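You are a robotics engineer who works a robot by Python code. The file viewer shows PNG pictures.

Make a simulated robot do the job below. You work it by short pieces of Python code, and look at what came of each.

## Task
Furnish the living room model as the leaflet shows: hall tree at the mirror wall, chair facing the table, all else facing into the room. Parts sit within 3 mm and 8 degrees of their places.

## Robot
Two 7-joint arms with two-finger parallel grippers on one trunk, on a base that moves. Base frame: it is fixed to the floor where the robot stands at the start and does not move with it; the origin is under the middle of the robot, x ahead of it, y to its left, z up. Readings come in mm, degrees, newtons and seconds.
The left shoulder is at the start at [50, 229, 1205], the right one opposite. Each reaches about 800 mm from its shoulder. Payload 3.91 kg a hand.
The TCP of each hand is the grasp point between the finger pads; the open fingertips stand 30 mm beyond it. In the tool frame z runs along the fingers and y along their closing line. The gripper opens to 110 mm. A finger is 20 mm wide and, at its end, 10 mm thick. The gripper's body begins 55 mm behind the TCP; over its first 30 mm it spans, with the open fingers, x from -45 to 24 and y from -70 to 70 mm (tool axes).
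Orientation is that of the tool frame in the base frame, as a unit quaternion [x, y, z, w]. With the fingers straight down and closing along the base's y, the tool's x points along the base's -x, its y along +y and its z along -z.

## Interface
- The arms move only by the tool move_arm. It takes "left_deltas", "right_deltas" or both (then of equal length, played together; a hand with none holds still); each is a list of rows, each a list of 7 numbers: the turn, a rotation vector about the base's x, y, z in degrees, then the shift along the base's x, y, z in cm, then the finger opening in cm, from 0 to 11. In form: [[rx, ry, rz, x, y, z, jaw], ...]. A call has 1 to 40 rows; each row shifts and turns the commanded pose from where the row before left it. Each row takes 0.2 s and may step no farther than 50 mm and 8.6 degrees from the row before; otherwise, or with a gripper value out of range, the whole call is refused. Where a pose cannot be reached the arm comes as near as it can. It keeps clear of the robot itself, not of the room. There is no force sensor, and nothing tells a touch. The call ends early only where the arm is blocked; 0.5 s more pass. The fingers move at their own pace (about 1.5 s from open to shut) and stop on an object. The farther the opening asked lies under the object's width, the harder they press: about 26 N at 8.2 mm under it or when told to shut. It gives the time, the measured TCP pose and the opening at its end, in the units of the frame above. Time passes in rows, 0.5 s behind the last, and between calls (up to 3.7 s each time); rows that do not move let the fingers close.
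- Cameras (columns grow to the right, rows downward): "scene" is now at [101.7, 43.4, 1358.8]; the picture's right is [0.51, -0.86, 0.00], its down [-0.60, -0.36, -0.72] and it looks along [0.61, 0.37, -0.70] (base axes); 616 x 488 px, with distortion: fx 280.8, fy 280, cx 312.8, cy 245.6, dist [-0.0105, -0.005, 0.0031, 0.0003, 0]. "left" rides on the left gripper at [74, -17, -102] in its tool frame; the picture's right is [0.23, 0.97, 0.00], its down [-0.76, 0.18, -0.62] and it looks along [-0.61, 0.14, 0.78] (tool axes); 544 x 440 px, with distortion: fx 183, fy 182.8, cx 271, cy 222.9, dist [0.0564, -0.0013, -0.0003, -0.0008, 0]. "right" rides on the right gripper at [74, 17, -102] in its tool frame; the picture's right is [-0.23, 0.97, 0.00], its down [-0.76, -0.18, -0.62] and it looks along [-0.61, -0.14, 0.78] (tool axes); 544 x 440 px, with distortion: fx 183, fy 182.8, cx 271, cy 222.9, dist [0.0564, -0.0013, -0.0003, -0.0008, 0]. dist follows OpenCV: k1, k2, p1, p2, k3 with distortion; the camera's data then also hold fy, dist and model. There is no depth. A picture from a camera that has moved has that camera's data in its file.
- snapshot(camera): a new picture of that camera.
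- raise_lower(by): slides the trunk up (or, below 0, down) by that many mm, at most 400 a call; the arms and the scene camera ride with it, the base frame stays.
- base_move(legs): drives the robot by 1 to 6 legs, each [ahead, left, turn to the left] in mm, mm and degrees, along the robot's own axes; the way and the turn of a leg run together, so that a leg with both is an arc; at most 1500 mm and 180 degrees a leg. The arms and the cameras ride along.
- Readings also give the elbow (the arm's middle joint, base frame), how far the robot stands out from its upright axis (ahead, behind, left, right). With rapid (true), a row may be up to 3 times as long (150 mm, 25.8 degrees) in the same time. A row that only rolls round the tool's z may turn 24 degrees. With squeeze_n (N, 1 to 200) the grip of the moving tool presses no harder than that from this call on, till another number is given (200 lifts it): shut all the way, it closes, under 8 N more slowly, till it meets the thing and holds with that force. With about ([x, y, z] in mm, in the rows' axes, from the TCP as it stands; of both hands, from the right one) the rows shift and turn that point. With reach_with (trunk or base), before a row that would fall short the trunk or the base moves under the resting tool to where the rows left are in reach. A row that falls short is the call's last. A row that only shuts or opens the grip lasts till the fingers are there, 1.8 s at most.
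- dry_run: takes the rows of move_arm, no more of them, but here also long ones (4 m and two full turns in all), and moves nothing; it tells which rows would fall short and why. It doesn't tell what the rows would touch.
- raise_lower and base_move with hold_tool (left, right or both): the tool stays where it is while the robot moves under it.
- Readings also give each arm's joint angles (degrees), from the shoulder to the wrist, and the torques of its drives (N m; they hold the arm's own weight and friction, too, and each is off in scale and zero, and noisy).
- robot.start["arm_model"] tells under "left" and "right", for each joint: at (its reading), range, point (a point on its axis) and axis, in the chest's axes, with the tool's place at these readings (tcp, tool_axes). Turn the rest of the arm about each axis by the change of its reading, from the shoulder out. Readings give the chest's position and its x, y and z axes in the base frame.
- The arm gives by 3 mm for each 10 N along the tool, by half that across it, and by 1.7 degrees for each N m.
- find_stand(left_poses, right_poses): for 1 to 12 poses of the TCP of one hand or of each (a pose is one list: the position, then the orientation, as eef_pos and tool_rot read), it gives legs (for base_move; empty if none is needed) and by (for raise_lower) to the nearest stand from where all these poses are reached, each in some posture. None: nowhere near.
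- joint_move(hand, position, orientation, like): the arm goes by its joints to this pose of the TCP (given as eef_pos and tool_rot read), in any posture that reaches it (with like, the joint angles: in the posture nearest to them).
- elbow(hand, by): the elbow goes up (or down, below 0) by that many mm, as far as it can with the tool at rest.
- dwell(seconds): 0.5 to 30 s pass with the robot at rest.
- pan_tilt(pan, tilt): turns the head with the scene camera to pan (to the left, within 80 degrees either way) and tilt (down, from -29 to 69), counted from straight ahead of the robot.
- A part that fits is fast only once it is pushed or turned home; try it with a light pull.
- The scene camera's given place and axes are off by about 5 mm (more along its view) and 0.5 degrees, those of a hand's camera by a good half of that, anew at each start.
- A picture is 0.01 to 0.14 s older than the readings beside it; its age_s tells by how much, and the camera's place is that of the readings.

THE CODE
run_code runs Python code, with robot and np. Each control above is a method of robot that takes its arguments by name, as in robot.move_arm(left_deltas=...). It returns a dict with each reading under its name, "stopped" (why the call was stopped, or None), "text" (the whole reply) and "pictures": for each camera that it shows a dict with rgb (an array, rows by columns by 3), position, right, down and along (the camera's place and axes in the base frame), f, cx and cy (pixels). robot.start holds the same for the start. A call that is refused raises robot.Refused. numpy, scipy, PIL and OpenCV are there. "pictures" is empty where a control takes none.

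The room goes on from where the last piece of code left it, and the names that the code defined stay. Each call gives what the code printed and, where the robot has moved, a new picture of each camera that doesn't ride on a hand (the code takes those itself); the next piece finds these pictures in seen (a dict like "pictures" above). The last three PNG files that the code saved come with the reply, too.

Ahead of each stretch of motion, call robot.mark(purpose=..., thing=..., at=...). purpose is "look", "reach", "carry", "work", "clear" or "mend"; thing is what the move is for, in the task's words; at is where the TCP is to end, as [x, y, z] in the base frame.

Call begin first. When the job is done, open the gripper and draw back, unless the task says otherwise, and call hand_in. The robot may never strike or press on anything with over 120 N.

Request:
begin()

```text
The code runs in /workdir/runs/start0.
clock: 0.0
left_eef_pos: [285.1, 400.3, 1136.8]
left_tool_rot: [0.0, 1.0, -0.001, 0.0]
left_opening: 109.8
left_joint angles: [30.6, 113.3, -17.2, 125.5, 115.1, -90.5, 25.9]
left_joint torques: [4.1, 8.77, 5.09, -2.42, 0.03, 0.0, -0.04]
left_elbow: [5.9, 515.9, 1314.1]
right_eef_pos: [414.6, 41.5, 1160.0]
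right_tool_rot: [-0.001, 1.0, 0.0, 0.0]
right_opening: 110.0
right_joint angles: [103.9, 6.7, -80.7, 85.3, -76.8, 101.8, -98.8]
right_joint torques: [12.59, 1.46, 5.37, -2.28, -0.07, -0.09, 0.06]
right_elbow: [350.1, -244.5, 1283.1]
trunk travel left (down, up): [-425.0, 78.0]
robot x, y, heading: [0.2, -0.4, -0.3]
stands out: [459.0, 295.0, 587.0, 303.0]
chest position: [0.6, -0.4, 1204.7]
chest axes: [[1.0, 0.0, 0.0], [0.0, 1.0, 0.0], [0.0, 0.0, 1.0]]
head pan, tilt: [30.9, 44.3]
at 0 s; pictures: scene
```

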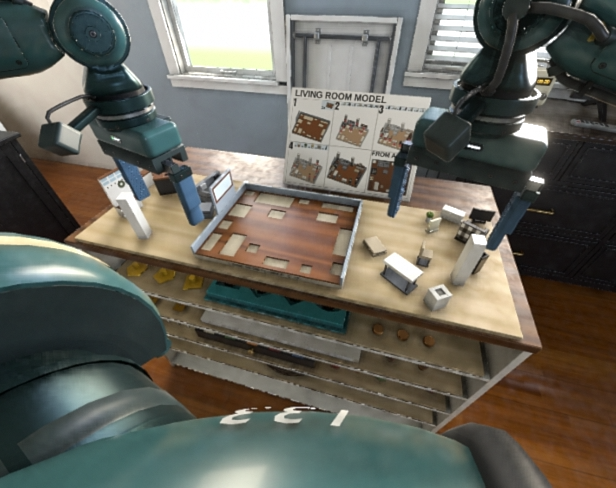

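```python
from PIL import Image
import cv2, json
print(robot.start.keys())
def save(p,name,scale=1,crop=None):
    im=Image.fromarray(p['rgb'])
    if crop: im=im.crop(crop)
    if scale!=1: im=im.resize((int(im.width*scale),int(im.height*scale)),Image.LANCZOS)
    im.save(name)
S={}
for c in ['scene','left','right']:
    r=robot.snapshot(camera=c)
    p=r['pictures'][c]; S[c]=p
    print({k:v for k,v in p.items() if k!='rgb'})
save(S['scene'],'s.png',2.5);save(S['left'],'l.png',2);save(S['right'],'r.png',2)
print(robot.start['arm_model'])
print(r['text'])
```

```text
dict_keys(['stopped', 'text', 'clock', 'left_eef_pos', 'left_tool_rot', 'left_opening', 'left_joint angles', 'left_joint torques', 'left_elbow', 'right_eef_pos', 'right_tool_rot', 'right_opening', 'right_joint angles', 'right_joint torques', 'right_elbow', 'trunk travel left (down, up)', 'robot x, y, heading', 'stands out', 'chest position', 'chest axes', 'head pan, tilt', 'pictures', 'arm_model'])
{'position': array([ 101.7,   43.4, 1358.8]), 'right': array([ 0.5136, -0.858 ,  0.    ]), 'down': array([-0.5992, -0.3586, -0.7158]), 'along': array([ 0.6142,  0.3676, -0.6983]), 'f': 280.8, 'cx': 312.8, 'cy': 245.6, 'fy': 280.0, 'dist': array([-0.0105, -0.005 ,  0.0031,  0.0003,  0.    ]), 'model': 'radial', 'age_s': 0.016}
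{'position': array([ 210.7,  383.3, 1239.6]), 'right': array([-0.2267,  0.974 ,  0.001 ]), 'down': array([0.7619, 0.1767, 0.6231]), 'along': array([ 0.6067,  0.1419, -0.7822]), 'f': 183.0, 'cx': 271.0, 'cy': 222.9, 'fy': 182.8, 'dist': array([ 0.0564, -0.0013, -0.0003, -0.0008,  0.    ]), 'model': 'radial', 'age_s': 0.023}
{'position': array([ 340.9,   58.8, 1260. ]), 'right': array([ 2.284e-01,  9.735e-01, -2.000e-04]), 'down': array([ 0.7611, -0.1784,  0.6236]), 'along': array([ 0.607 , -0.1426, -0.7817]), 'f': 183.0, 'cx': 271.0, 'cy': 222.9, 'fy': 182.8, 'dist': array([ 0.0564, -0.0013, -0.0003, -0.0008,  0.    ]), 'model': 'radial', 'age_s': 0.02}
{'left': {'at': [30.6, 113.34, -17.17, 125.45, 115.07, -90.48, 25.92], 'range': [[-66.0, 170.0], [-23.0, 147.0], [-147.0, 147.0], [2.0, 144.0], [-164.0, 164.0], [-115.0, 115.0], [-172.0, 172.0]], 'point': [[50.0, 164.6, 0.0], [50.0, 229.0, 0.0], [31.2, 314.4, 31.7], [6.7, 516.0, 110.8], [100.9, 490.3, 120.1], [284.3, 401.1, 121.8], [284.4, 401.1, 66.8]], 'axis': [[0.0, -1.0, 0.0], [0.8608, 0.0, 0.509], [0.2017, -0.9182, -0.341], [0.1925, 0.3785, -0.9054], [-0.8993, 0.4373, -0.0084], [-0.4373, -0.8993, -0.0009], [-0.0005, -0.0008, 1.0]], 'slides': [False, False, False, False, False, False, False], 'tcp': [284.4, 401.3, -68.2], 'tool_axes': [[-1.0, 0.0001, -0.0005], [0.0001, 1.0, 0.0008], [0.0005, 0.0008, -1.0]]}, 'right': {'at': [103.91, 6.66, -80.66, 85.34, -76.83, 101.76, -98.81], 'range': [[-66.0, 170.0], [-23.0, 147.0], [-147.0, 147.0], [2.0, 144.0], [-164.0, 164.0], [-115.0, 115.0], [-172.0, 172.0]], 'point': [[50.0, -164.6, 0.0], [50.0, -229.0, 0.0], [139.7, -239.8, 22.2], [350.3, -245.4, 77.7], [383.8, -156.4, 101.7], [414.5, 41.0, 143.3], [414.5, 41.0, 88.3]], 'axis': [[0.0, -1.0, 0.0], [0.2404, 0.0, -0.9707], [0.9641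, -0.116, 0.2388], [-0.2555, -0.1612, 0.9533], [0.1501, 0.9674, 0.2038], [-0.9882, 0.1534, 0.0001], [-0.0001, 0.0, -1.0]], 'slides': [False, False, False, False, False, False, False], 'tcp': [414.5, 41.0, -46.7], 'tool_axes': [[-1.0, 0.0001, 0.0001], [0.0001, 1.0, 0.0], [-0.0001, 0.0, -1.0]]}}
taken
at 0 s; pictures: s.png, l.png, r.png
```

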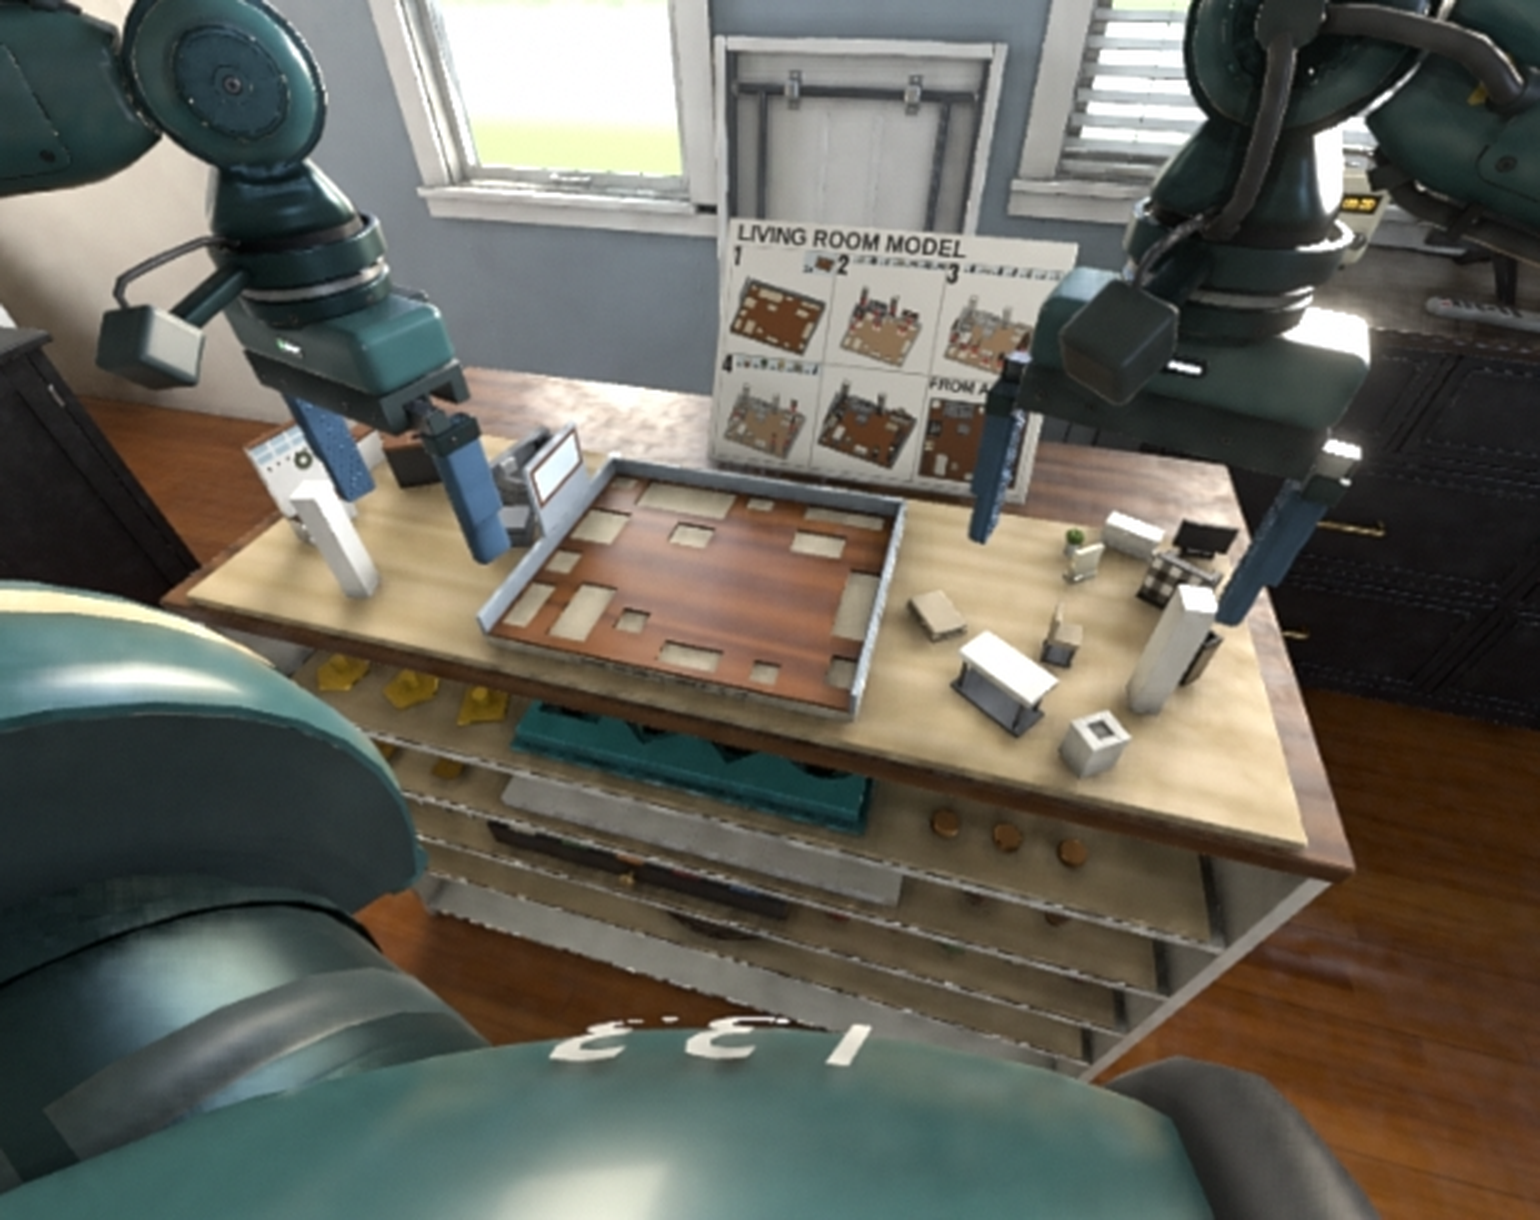

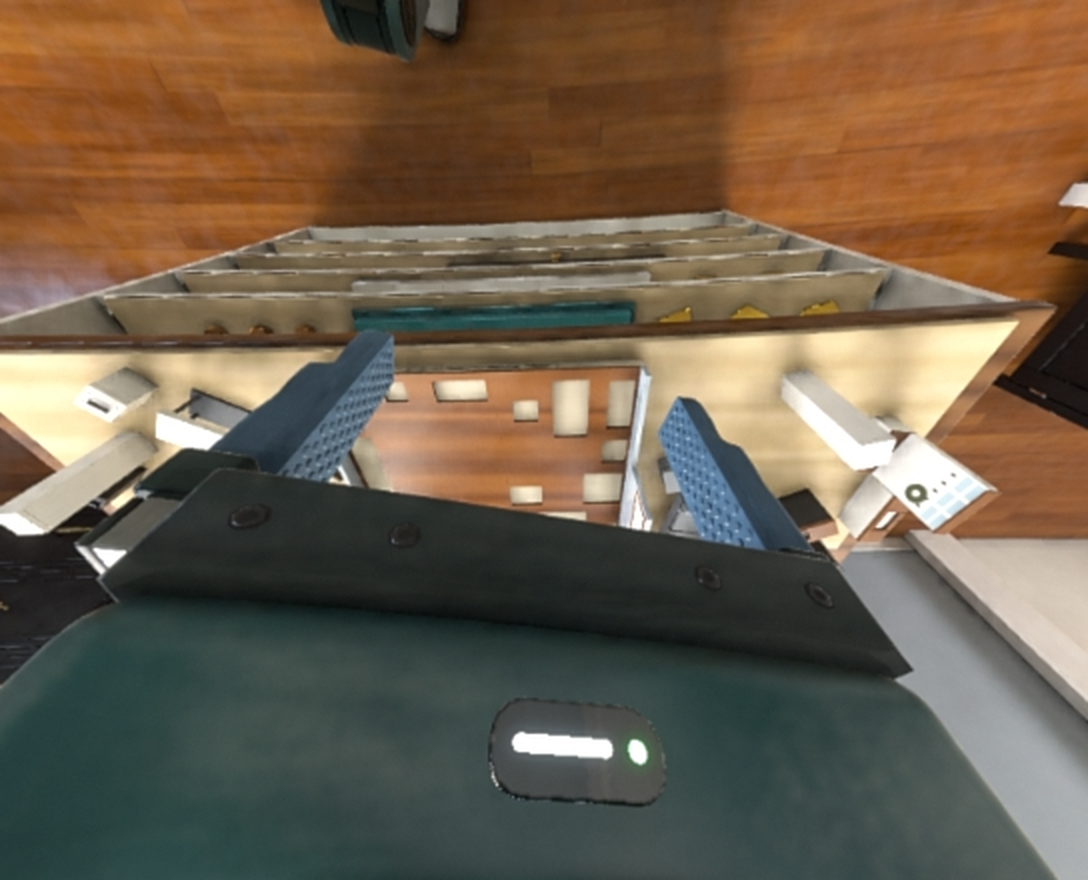

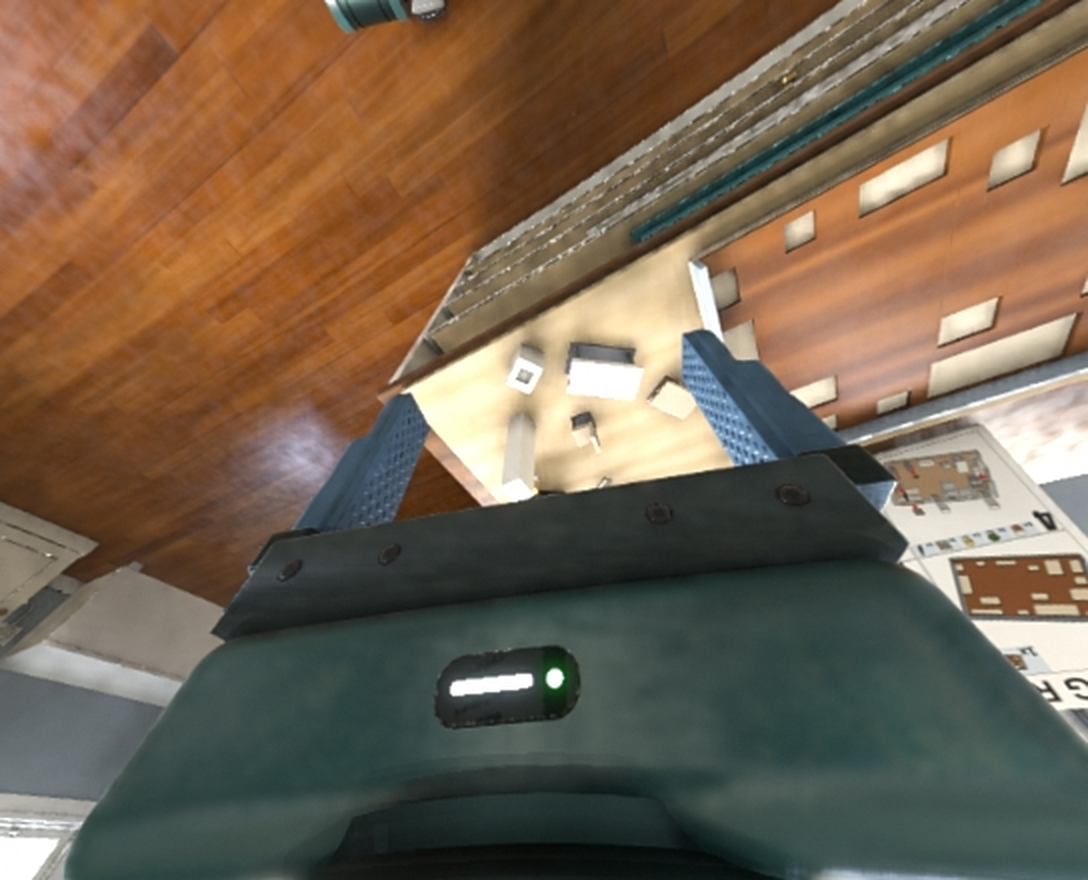

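```python
from scipy.spatial.transform import Rotation as Rot
def K_(p): return np.array([[p['f'],0,p['cx']],[0,p['fy'],p['cy']],[0,0,1.]])
def R_(p): return np.array([p['right'],p['down'],p['along']])
def ray(p,uv):
    uv=np.array(uv,float).reshape(-1,1,2)
    n=cv2.undistortPointsIter(uv,K_(p),np.array(p['dist']),None,None,(3,100,1e-9)).reshape(-1,2)
    d=np.c_[n,np.ones(len(n))]@R_(p)
    return d/np.linalg.norm(d,axis=1,keepdims=True)
def onz(p,uv,z):
    d=ray(p,uv); t=(z-p['position'][2])/d[:,2]
    return p['position']+d*t[:,None]
def proj(p,X):
    X=np.array(X,float).reshape(-1,3)
    c=(X-p['position'])@R_(p).T
    x=c[:,0]/c[:,2];y=c[:,1]/c[:,2];k1,k2,p1,p2,k3=p['dist'];r2=x*x+y*y
    f=1+k1*r2+k2*r2*r2+k3*r2**3
    xd=x*f+2*p1*x*y+p2*(r2+2*x*x);yd=y*f+p1*(r2+2*y*y)+2*p2*x*y
    return np.c_[p['f']*xd+p['cx'],p['fy']*yd+p['cy']]
def tri(obs):
    A=np.zeros((3,3));b=np.zeros(3)
    for p,uv in obs:
        d=ray(p,uv)[0];M=np.eye(3)-np.outer(d,d);A+=M;b+=M@p['position']
    X=np.linalg.solve(A,b)
    return X,[np.round(proj(p,X)[0]-np.array(uv),1) for p,uv in obs]
from PIL import ImageDraw
def zoom(p,box,s,name,grid=10,pts=None):
    x0,y0,x1,y1=box
    im=Image.fromarray(p['rgb']).crop(box).resize((int((x1-x0)*s),int((y1-y0)*s)),Image.BICUBIC)
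    d=ImageDraw.Draw(im)
    if grid:
        for x in range((x0//grid+1)*grid,x1,grid):
            X=(x-x0+.5)*s; d.line([X,0,X,6],fill=(255,0,0)); 
            if x%(2*grid)==0: d.text((X-8,7),str(x),fill=(255,0,0))
        for y in range((y0//grid+1)*grid,y1,grid):
            Y=(y-y0+.5)*s; d.line([0,Y,6,Y],fill=(255,0,0))
            if y%(2*grid)==0: d.text((8,Y-5),str(y),fill=(255,0,0))
    if pts is not None:
        for u,v in pts:
            X=(u-x0+.5)*s;Y=(v-y0+.5)*s; d.ellipse([X-2,Y-2,X+2,Y+2],outline=(0,255,0))
    im.save(name); return im
zoom(S['scene'],(275,80,440,210),8,'a.png')
zoom(S['scene'],(350,190,520,330),8,'b.png')
zoom(S['scene'],(80,150,370,300),5,'c.png')
```

```text
at 0 s; pictures: a.png, b.png, c.png
```

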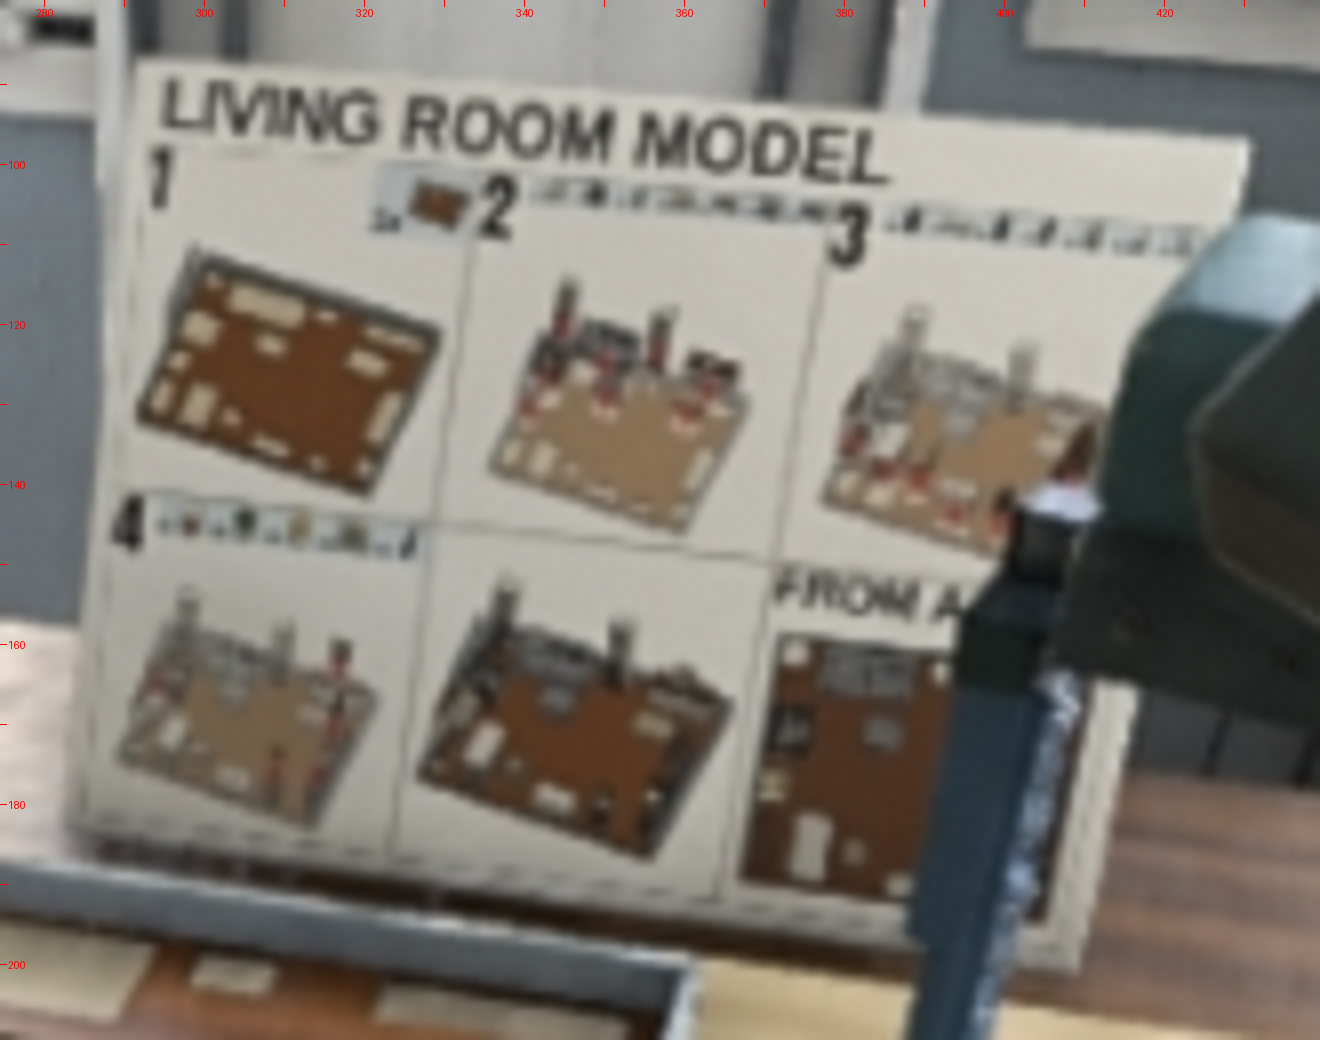

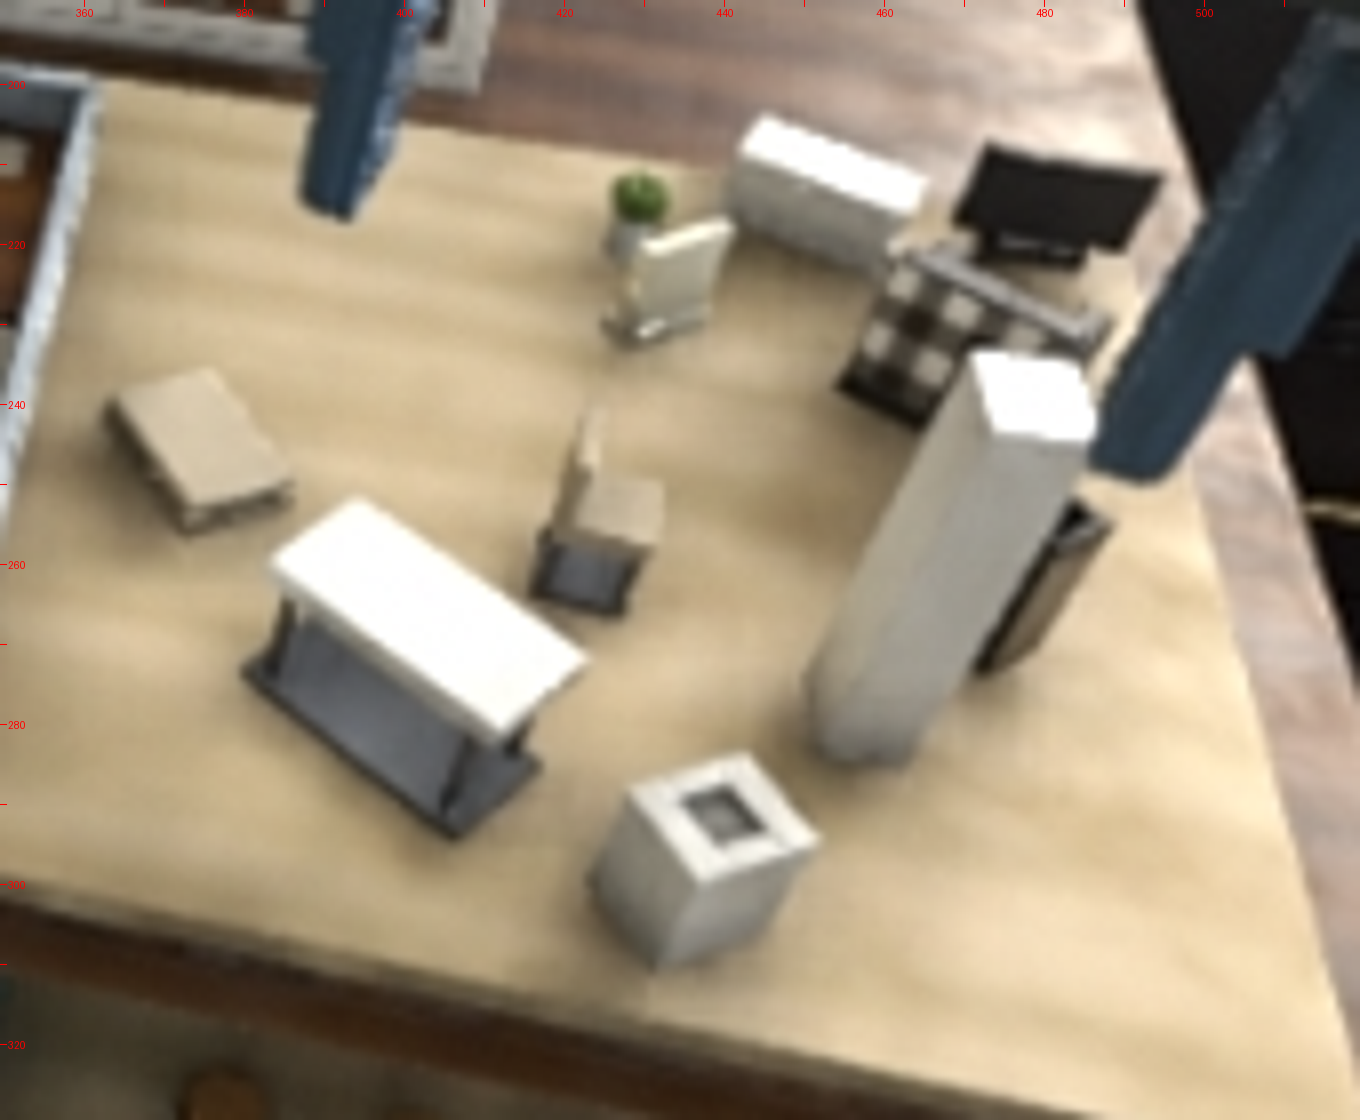

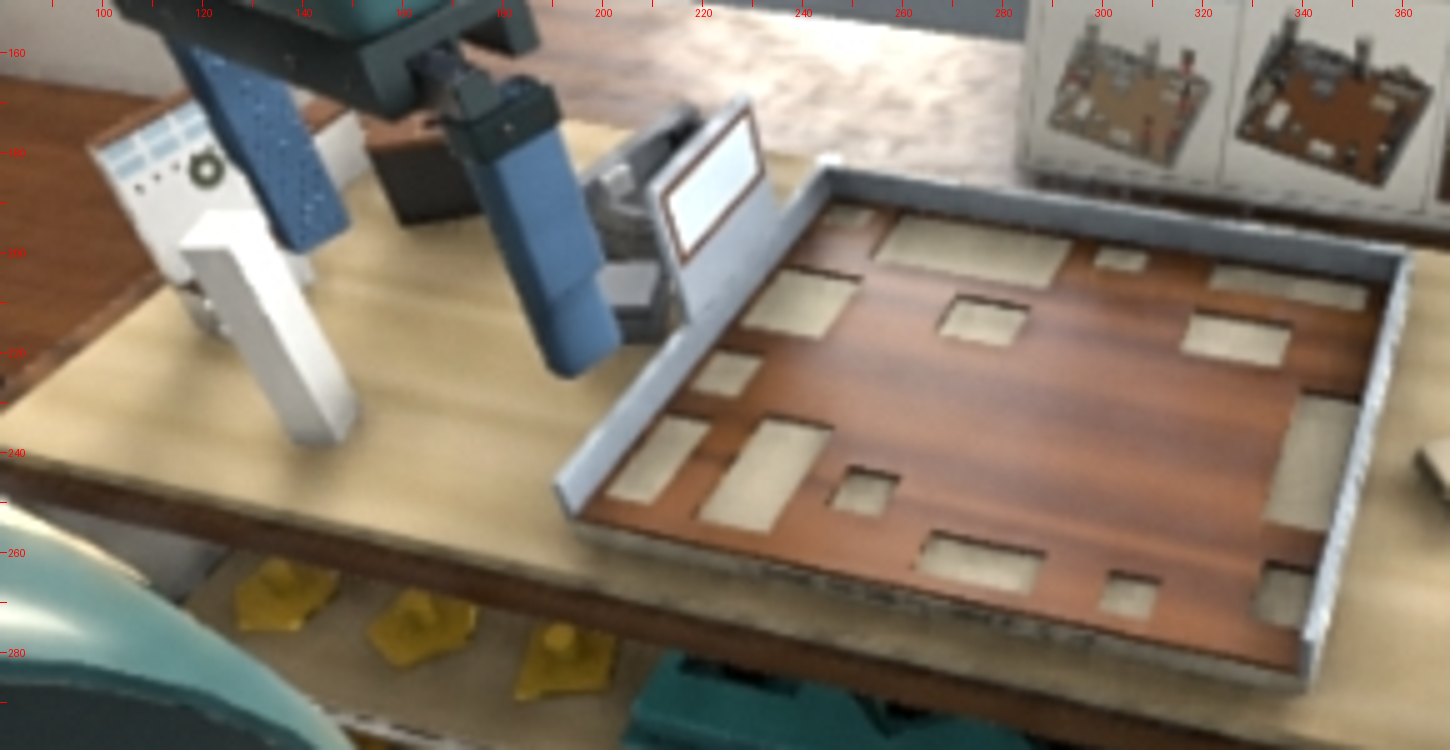

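```python
zoom(S['left'],(170,160,350,280),7,'a.png')
zoom(S['right'],(330,20,544,240),6,'b.png')
zoom(S['left'],(320,150,520,300),6,'c.png')
```

```text
at 0 s; pictures: a.png, b.png, c.png
```

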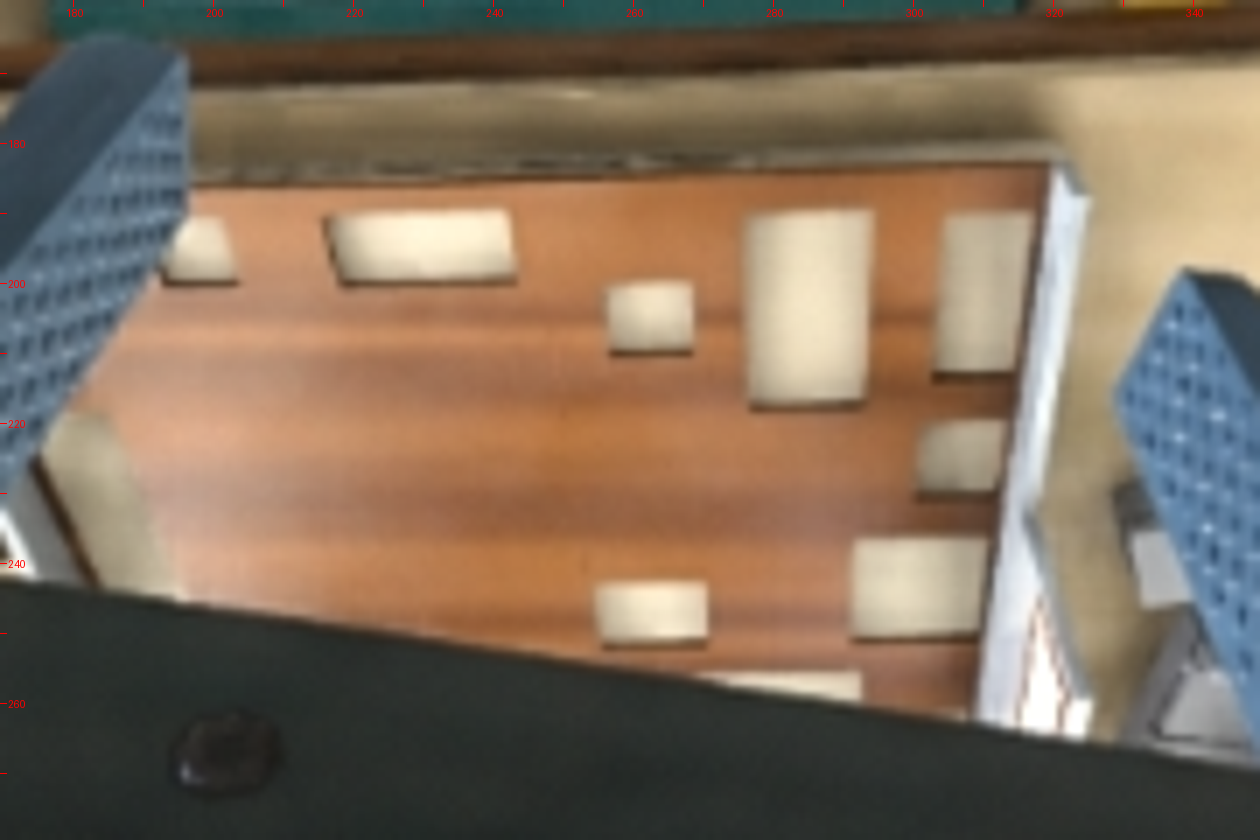

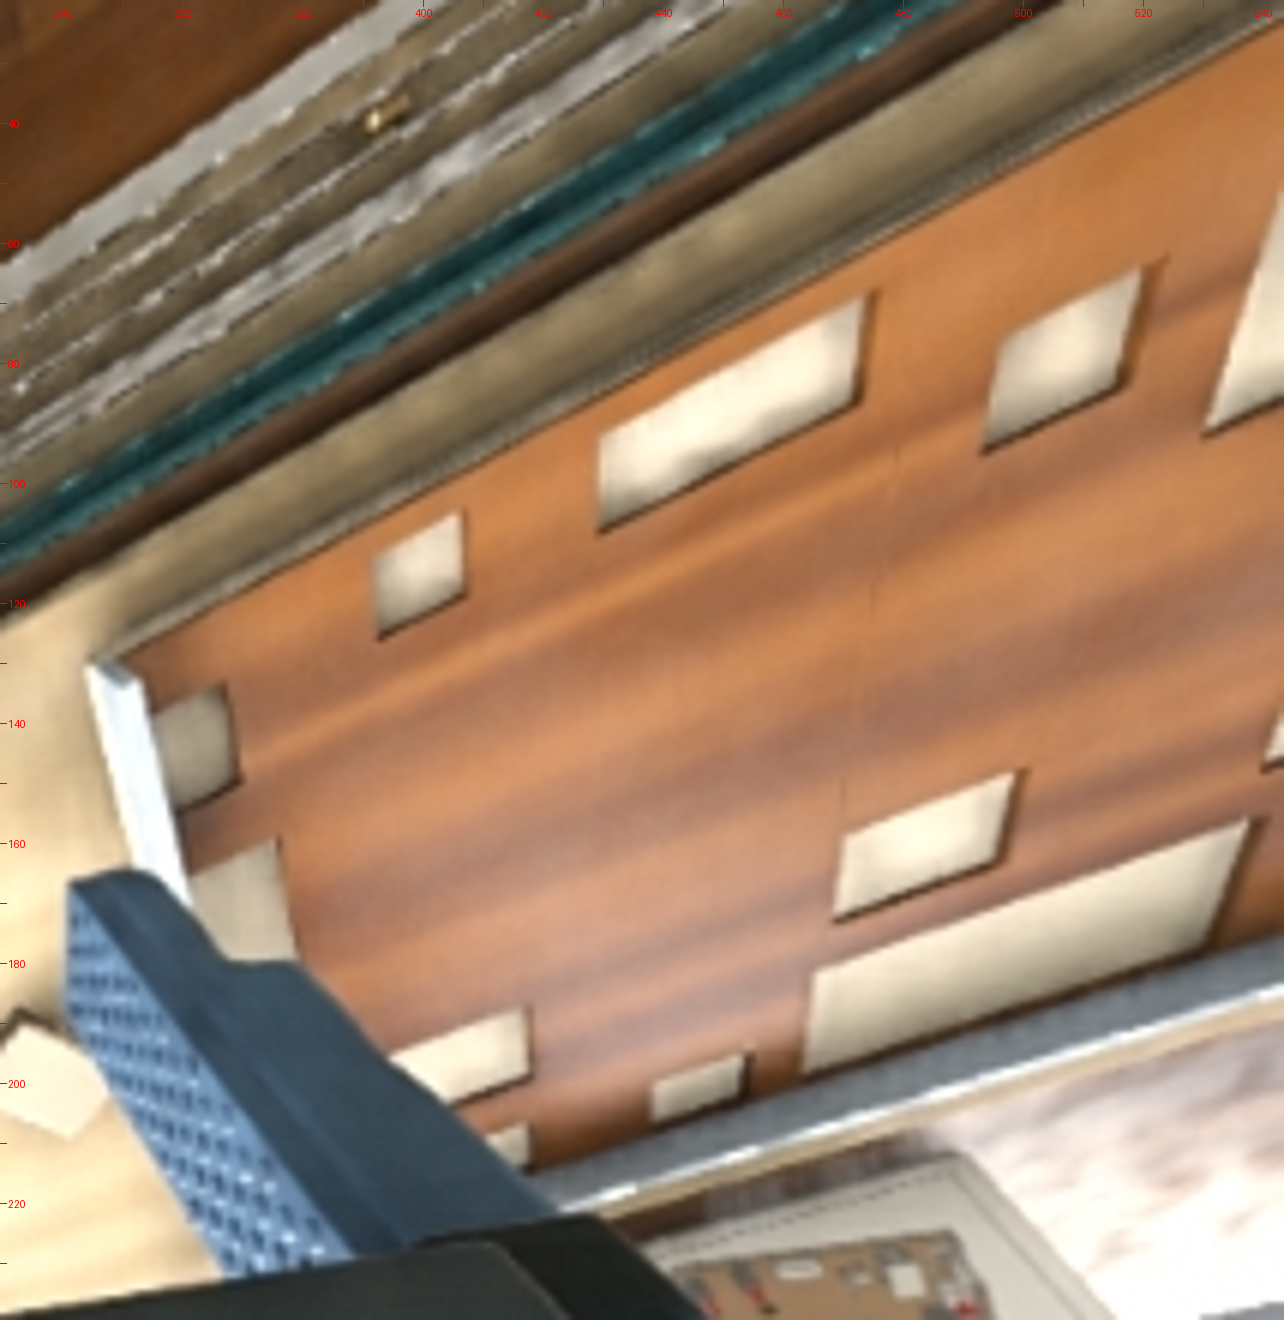

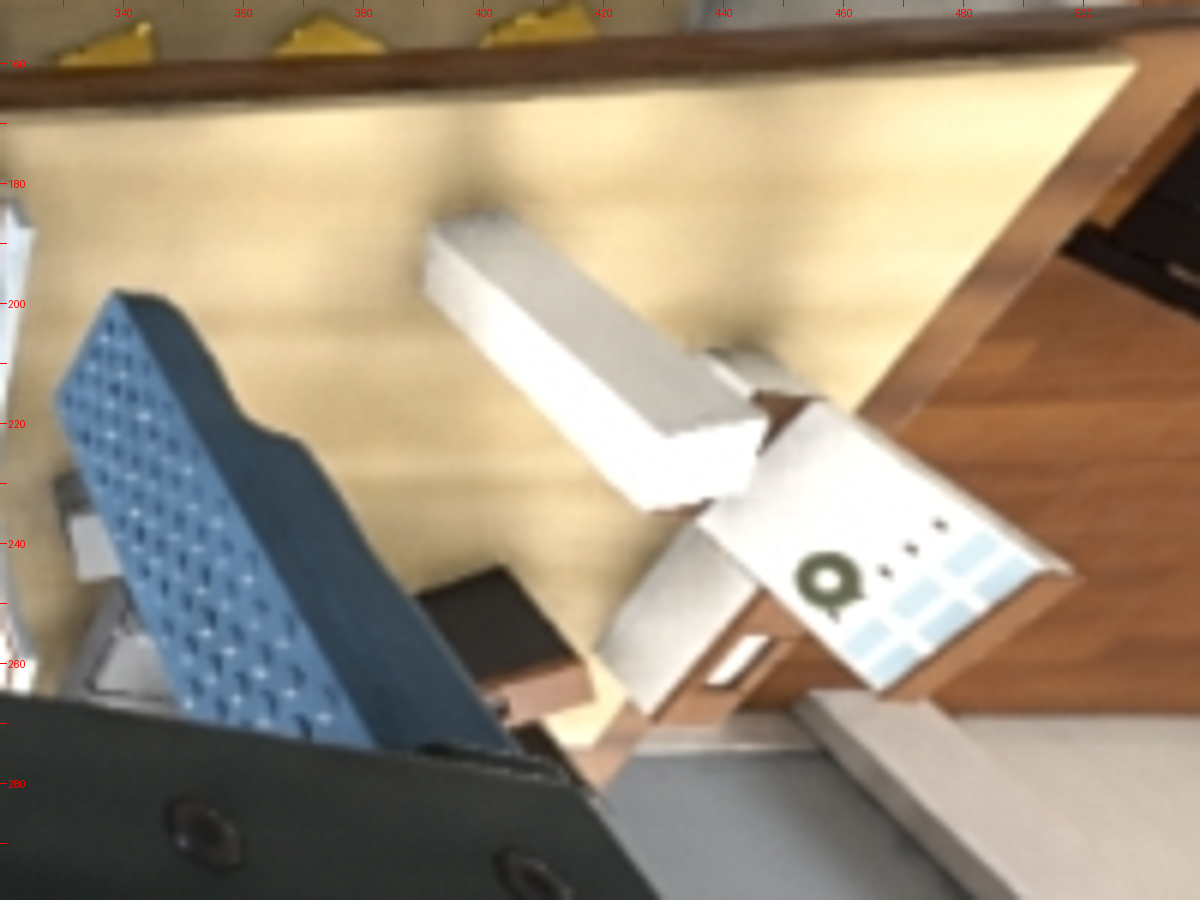

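```python
sc,lf,rt=S['scene'],S['left'],S['right']
for o in [[(sc,(265.5,255.8)),(lf,(243,200)),(rt,(473,86.5))],[(sc,(288.6,259.8)),(lf,(218,200)),(rt,(429,108.5))],[(sc,(285.5,268)),(lf,(215.5,190)),(rt,(429,91.5))],[(sc,(262.7,263.5)),(lf,(242,189.4)),(rt,(475.5,67.5))],
 [(sc,(270,208)),(lf,(270.3,251.5)),(rt,(496.5,163.5))],[(sc,(285.3,211)),(lf,(255.3,251.8)),(rt,(468.3,173.3))]]:
    print(tri(o))
```

```text
(array([440.53837047, 372.20460306, 875.36088176]), [array([1.8, 0.4]), array([ 0.5, -0.4]), array([ 3.2, -1.3])])
(array([454.84262753, 316.32148213, 876.54905645]), [array([1.5, 1.1]), array([0.3, 0.2]), array([ 3., -1.])])
(array([430.10866084, 309.0976216 , 875.86406539]), [array([1.1, 1.2]), array([0.1, 0.1]), array([ 2.9, -0.4])])
(array([416.76997323, 365.50818332, 873.12954625]), [array([0.7, 0.8]), array([0.1, 0.1]), array([ 2.1, -0.5])])
(array([594.31840422, 472.66811333, 876.83733016]), [array([2.2, 1.1]), array([ 0.6, -0.2]), array([ 4.8, -0.6])])
(array([605.52964849, 429.93625141, 876.22032887]), [array([1.6, 0.9]), array([ 0.3, -0.4]), array([3.4, 0. ])])
at 0 s; pictures: none, as the robot has not moved
```

```python
def ortho(p,z,x0,x1,y0,y1,s,name=None,ang=0,org=(0,0),grid=50):
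    # frame rotated by ang about org; picture up = +x', left = +y'
    H=int((x1-x0)*s);W=int((y1-y0)*s)
    xs=x1-(np.arange(H)+.5)/s; ys=y1-(np.arange(W)+.5)/s
    Y,X=np.meshgrid(ys,xs)
    a=np.radians(ang);c,sn=np.cos(a),np.sin(a)
    P=np.c_[org[0]+c*X.ravel()-sn*Y.ravel(),org[1]+sn*X.ravel()+c*Y.ravel(),np.full(X.size,z)]
    uv=proj(p,P).astype(np.float32)
    cc=(P-p['position'])@R_(p).T
    bad=(cc[:,2]<1)|(np.hypot(cc[:,0],cc[:,1])/np.maximum(cc[:,2],1e-3)>2.4)
    uv[bad]=-10
    out=cv2.remap(p['rgb'],uv[:,0].reshape(H,W),uv[:,1].reshape(H,W),cv2.INTER_CUBIC)
    im=Image.fromarray(out);d=ImageDraw.Draw(im)
    if grid:
        for x in np.arange(np.ceil(x0/grid)*grid,x1,grid):
            v=(x1-x)*s; d.line([0,v,8,v],fill=(255,0,0)); d.text((10,v-5),'%g'%x,fill=(255,0,0))
            for y in np.arange(np.ceil(y0/grid)*grid,y1,grid):
                u=(y1-y)*s; d.point([(u,v),(u+1,v),(u-1,v),(u,v+1),(u,v-1)],fill=(255,0,0))
        for y in np.arange(np.ceil(y0/grid)*grid,y1,grid):
            u=(y1-y)*s; d.line([u,0,u,8],fill=(255,0,0)); d.text((u-8,10),'%g'%y,fill=(255,0,0))
    if name: im.save(name)
    return im
ortho(sc,875,200,950,-200,1050,1.2,'a.png')
print(onz(sc,[(193.5,252),(341,285.5),(359,203),(246,186)],875))
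print(onz(sc,[(76,240),(522,337),(496,212)],865))
```

```text
[[360.50024688 534.42740756 875.        ]
 [452.66178263 182.74047296 875.        ]
 [750.61527458 274.1102872  875.        ]
 [651.54326967 619.11487913 875.        ]]
[[ 238.9816585   844.99748882  865.        ]
 [ 527.47929352 -164.76988199  865.        ]
 [ 929.77308649  -79.19914747  865.        ]]
at 0 s; pictures: a.png
```

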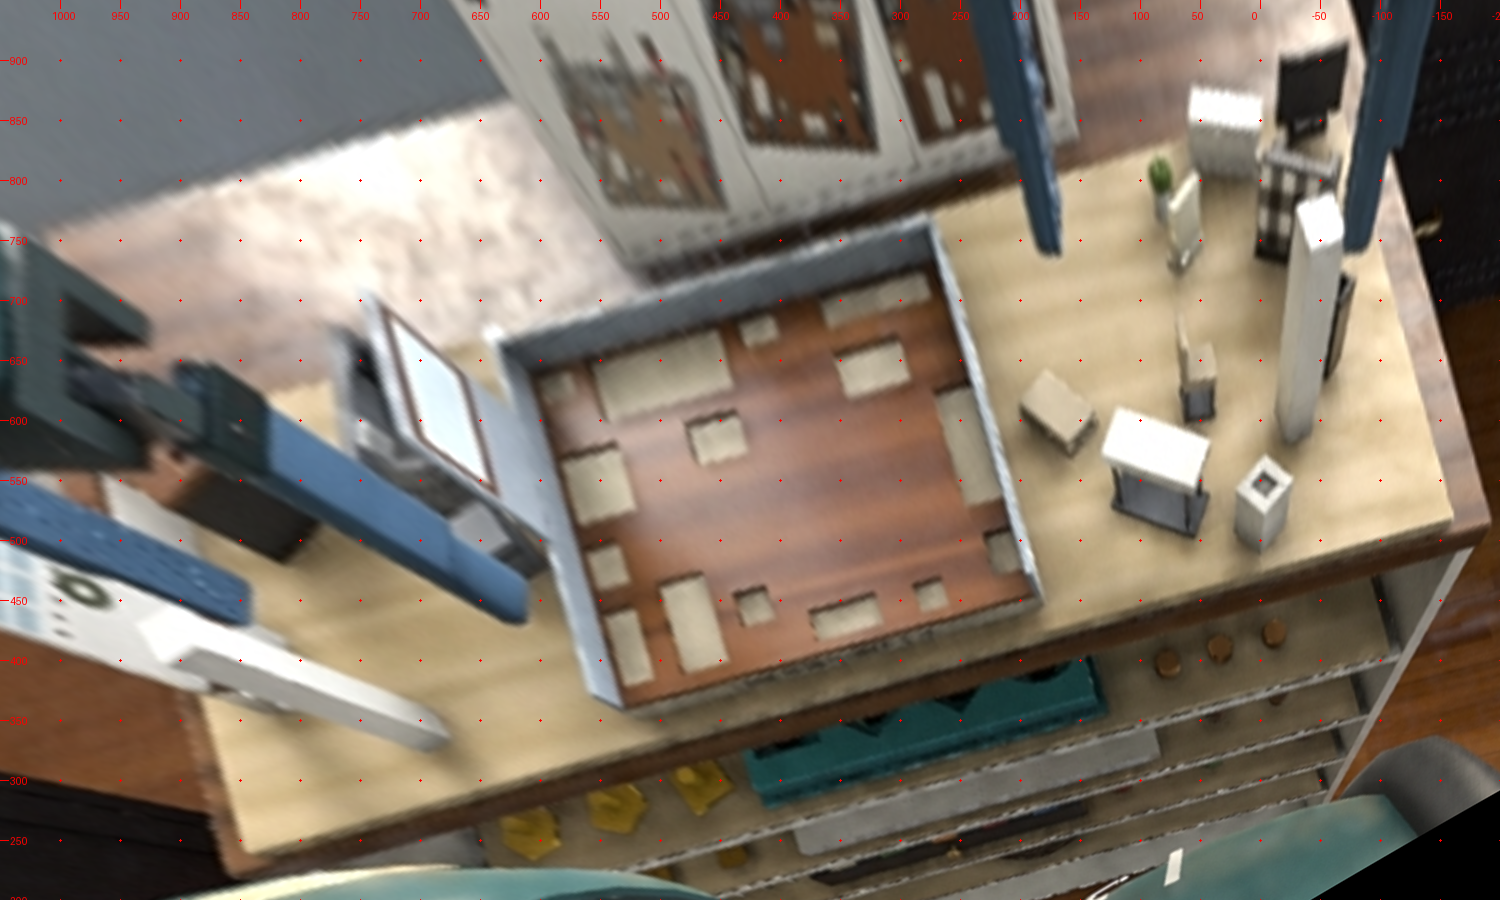

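```python
ortho(lf,0,-400,900,-600,1200,0.7,'a.png',grid=100)
ortho(rt,0,-400,900,-600,1200,0.7,'b.png',grid=100)
ortho(lf,865,200,950,-200,1050,1.2,'c.png')
ang=14.7
def T2B(u,v):
    a=np.radians(ang);return np.array([np.cos(a)*u-np.sin(a)*v,np.sin(a)*u+np.cos(a)*v])
def B2T(x,y):
    a=np.radians(ang);return np.array([np.cos(a)*x+np.sin(a)*y,-np.sin(a)*x+np.cos(a)*y])
def Rtool(yaw,tilt=0):
    # yaw: direction (deg, base) opposite to the camera side; tilt>0: fingers point that way
    return Rot.from_euler('z',yaw,degrees=True)*Rot.from_euler('y',-tilt,degrees=True)*Rot.from_quat([0,1,0,0])
for p in [(360.5,534.4),(452.7,182.7),(750.6,274.1),(651.5,619.1),(239,845),(527,-165),(930,-79)]: print(B2T(*p).round())
def pose(u,v,z,yaw=0,tilt=0): return list(T2B(u,v))+[z]+list(Rtool(ang+yaw,tilt).as_quat())
print(robot.find_stand(left_poses=[pose(770,400,910),pose(520,400,910),pose(760,700,910),pose(770,200,910)],right_poses=[pose(770,80,910),pose(520,80,910),pose(850,-280,910),pose(770,280,910)])['text'])
```

```text
[484. 425.]
[484.  62.]
[796.  75.]
[787. 434.]
[446. 757.]
[ 468. -293.]
[ 880. -312.]
legs: None
by: None
at 0 s; pictures: scene, a.png, b.png, c.png
```

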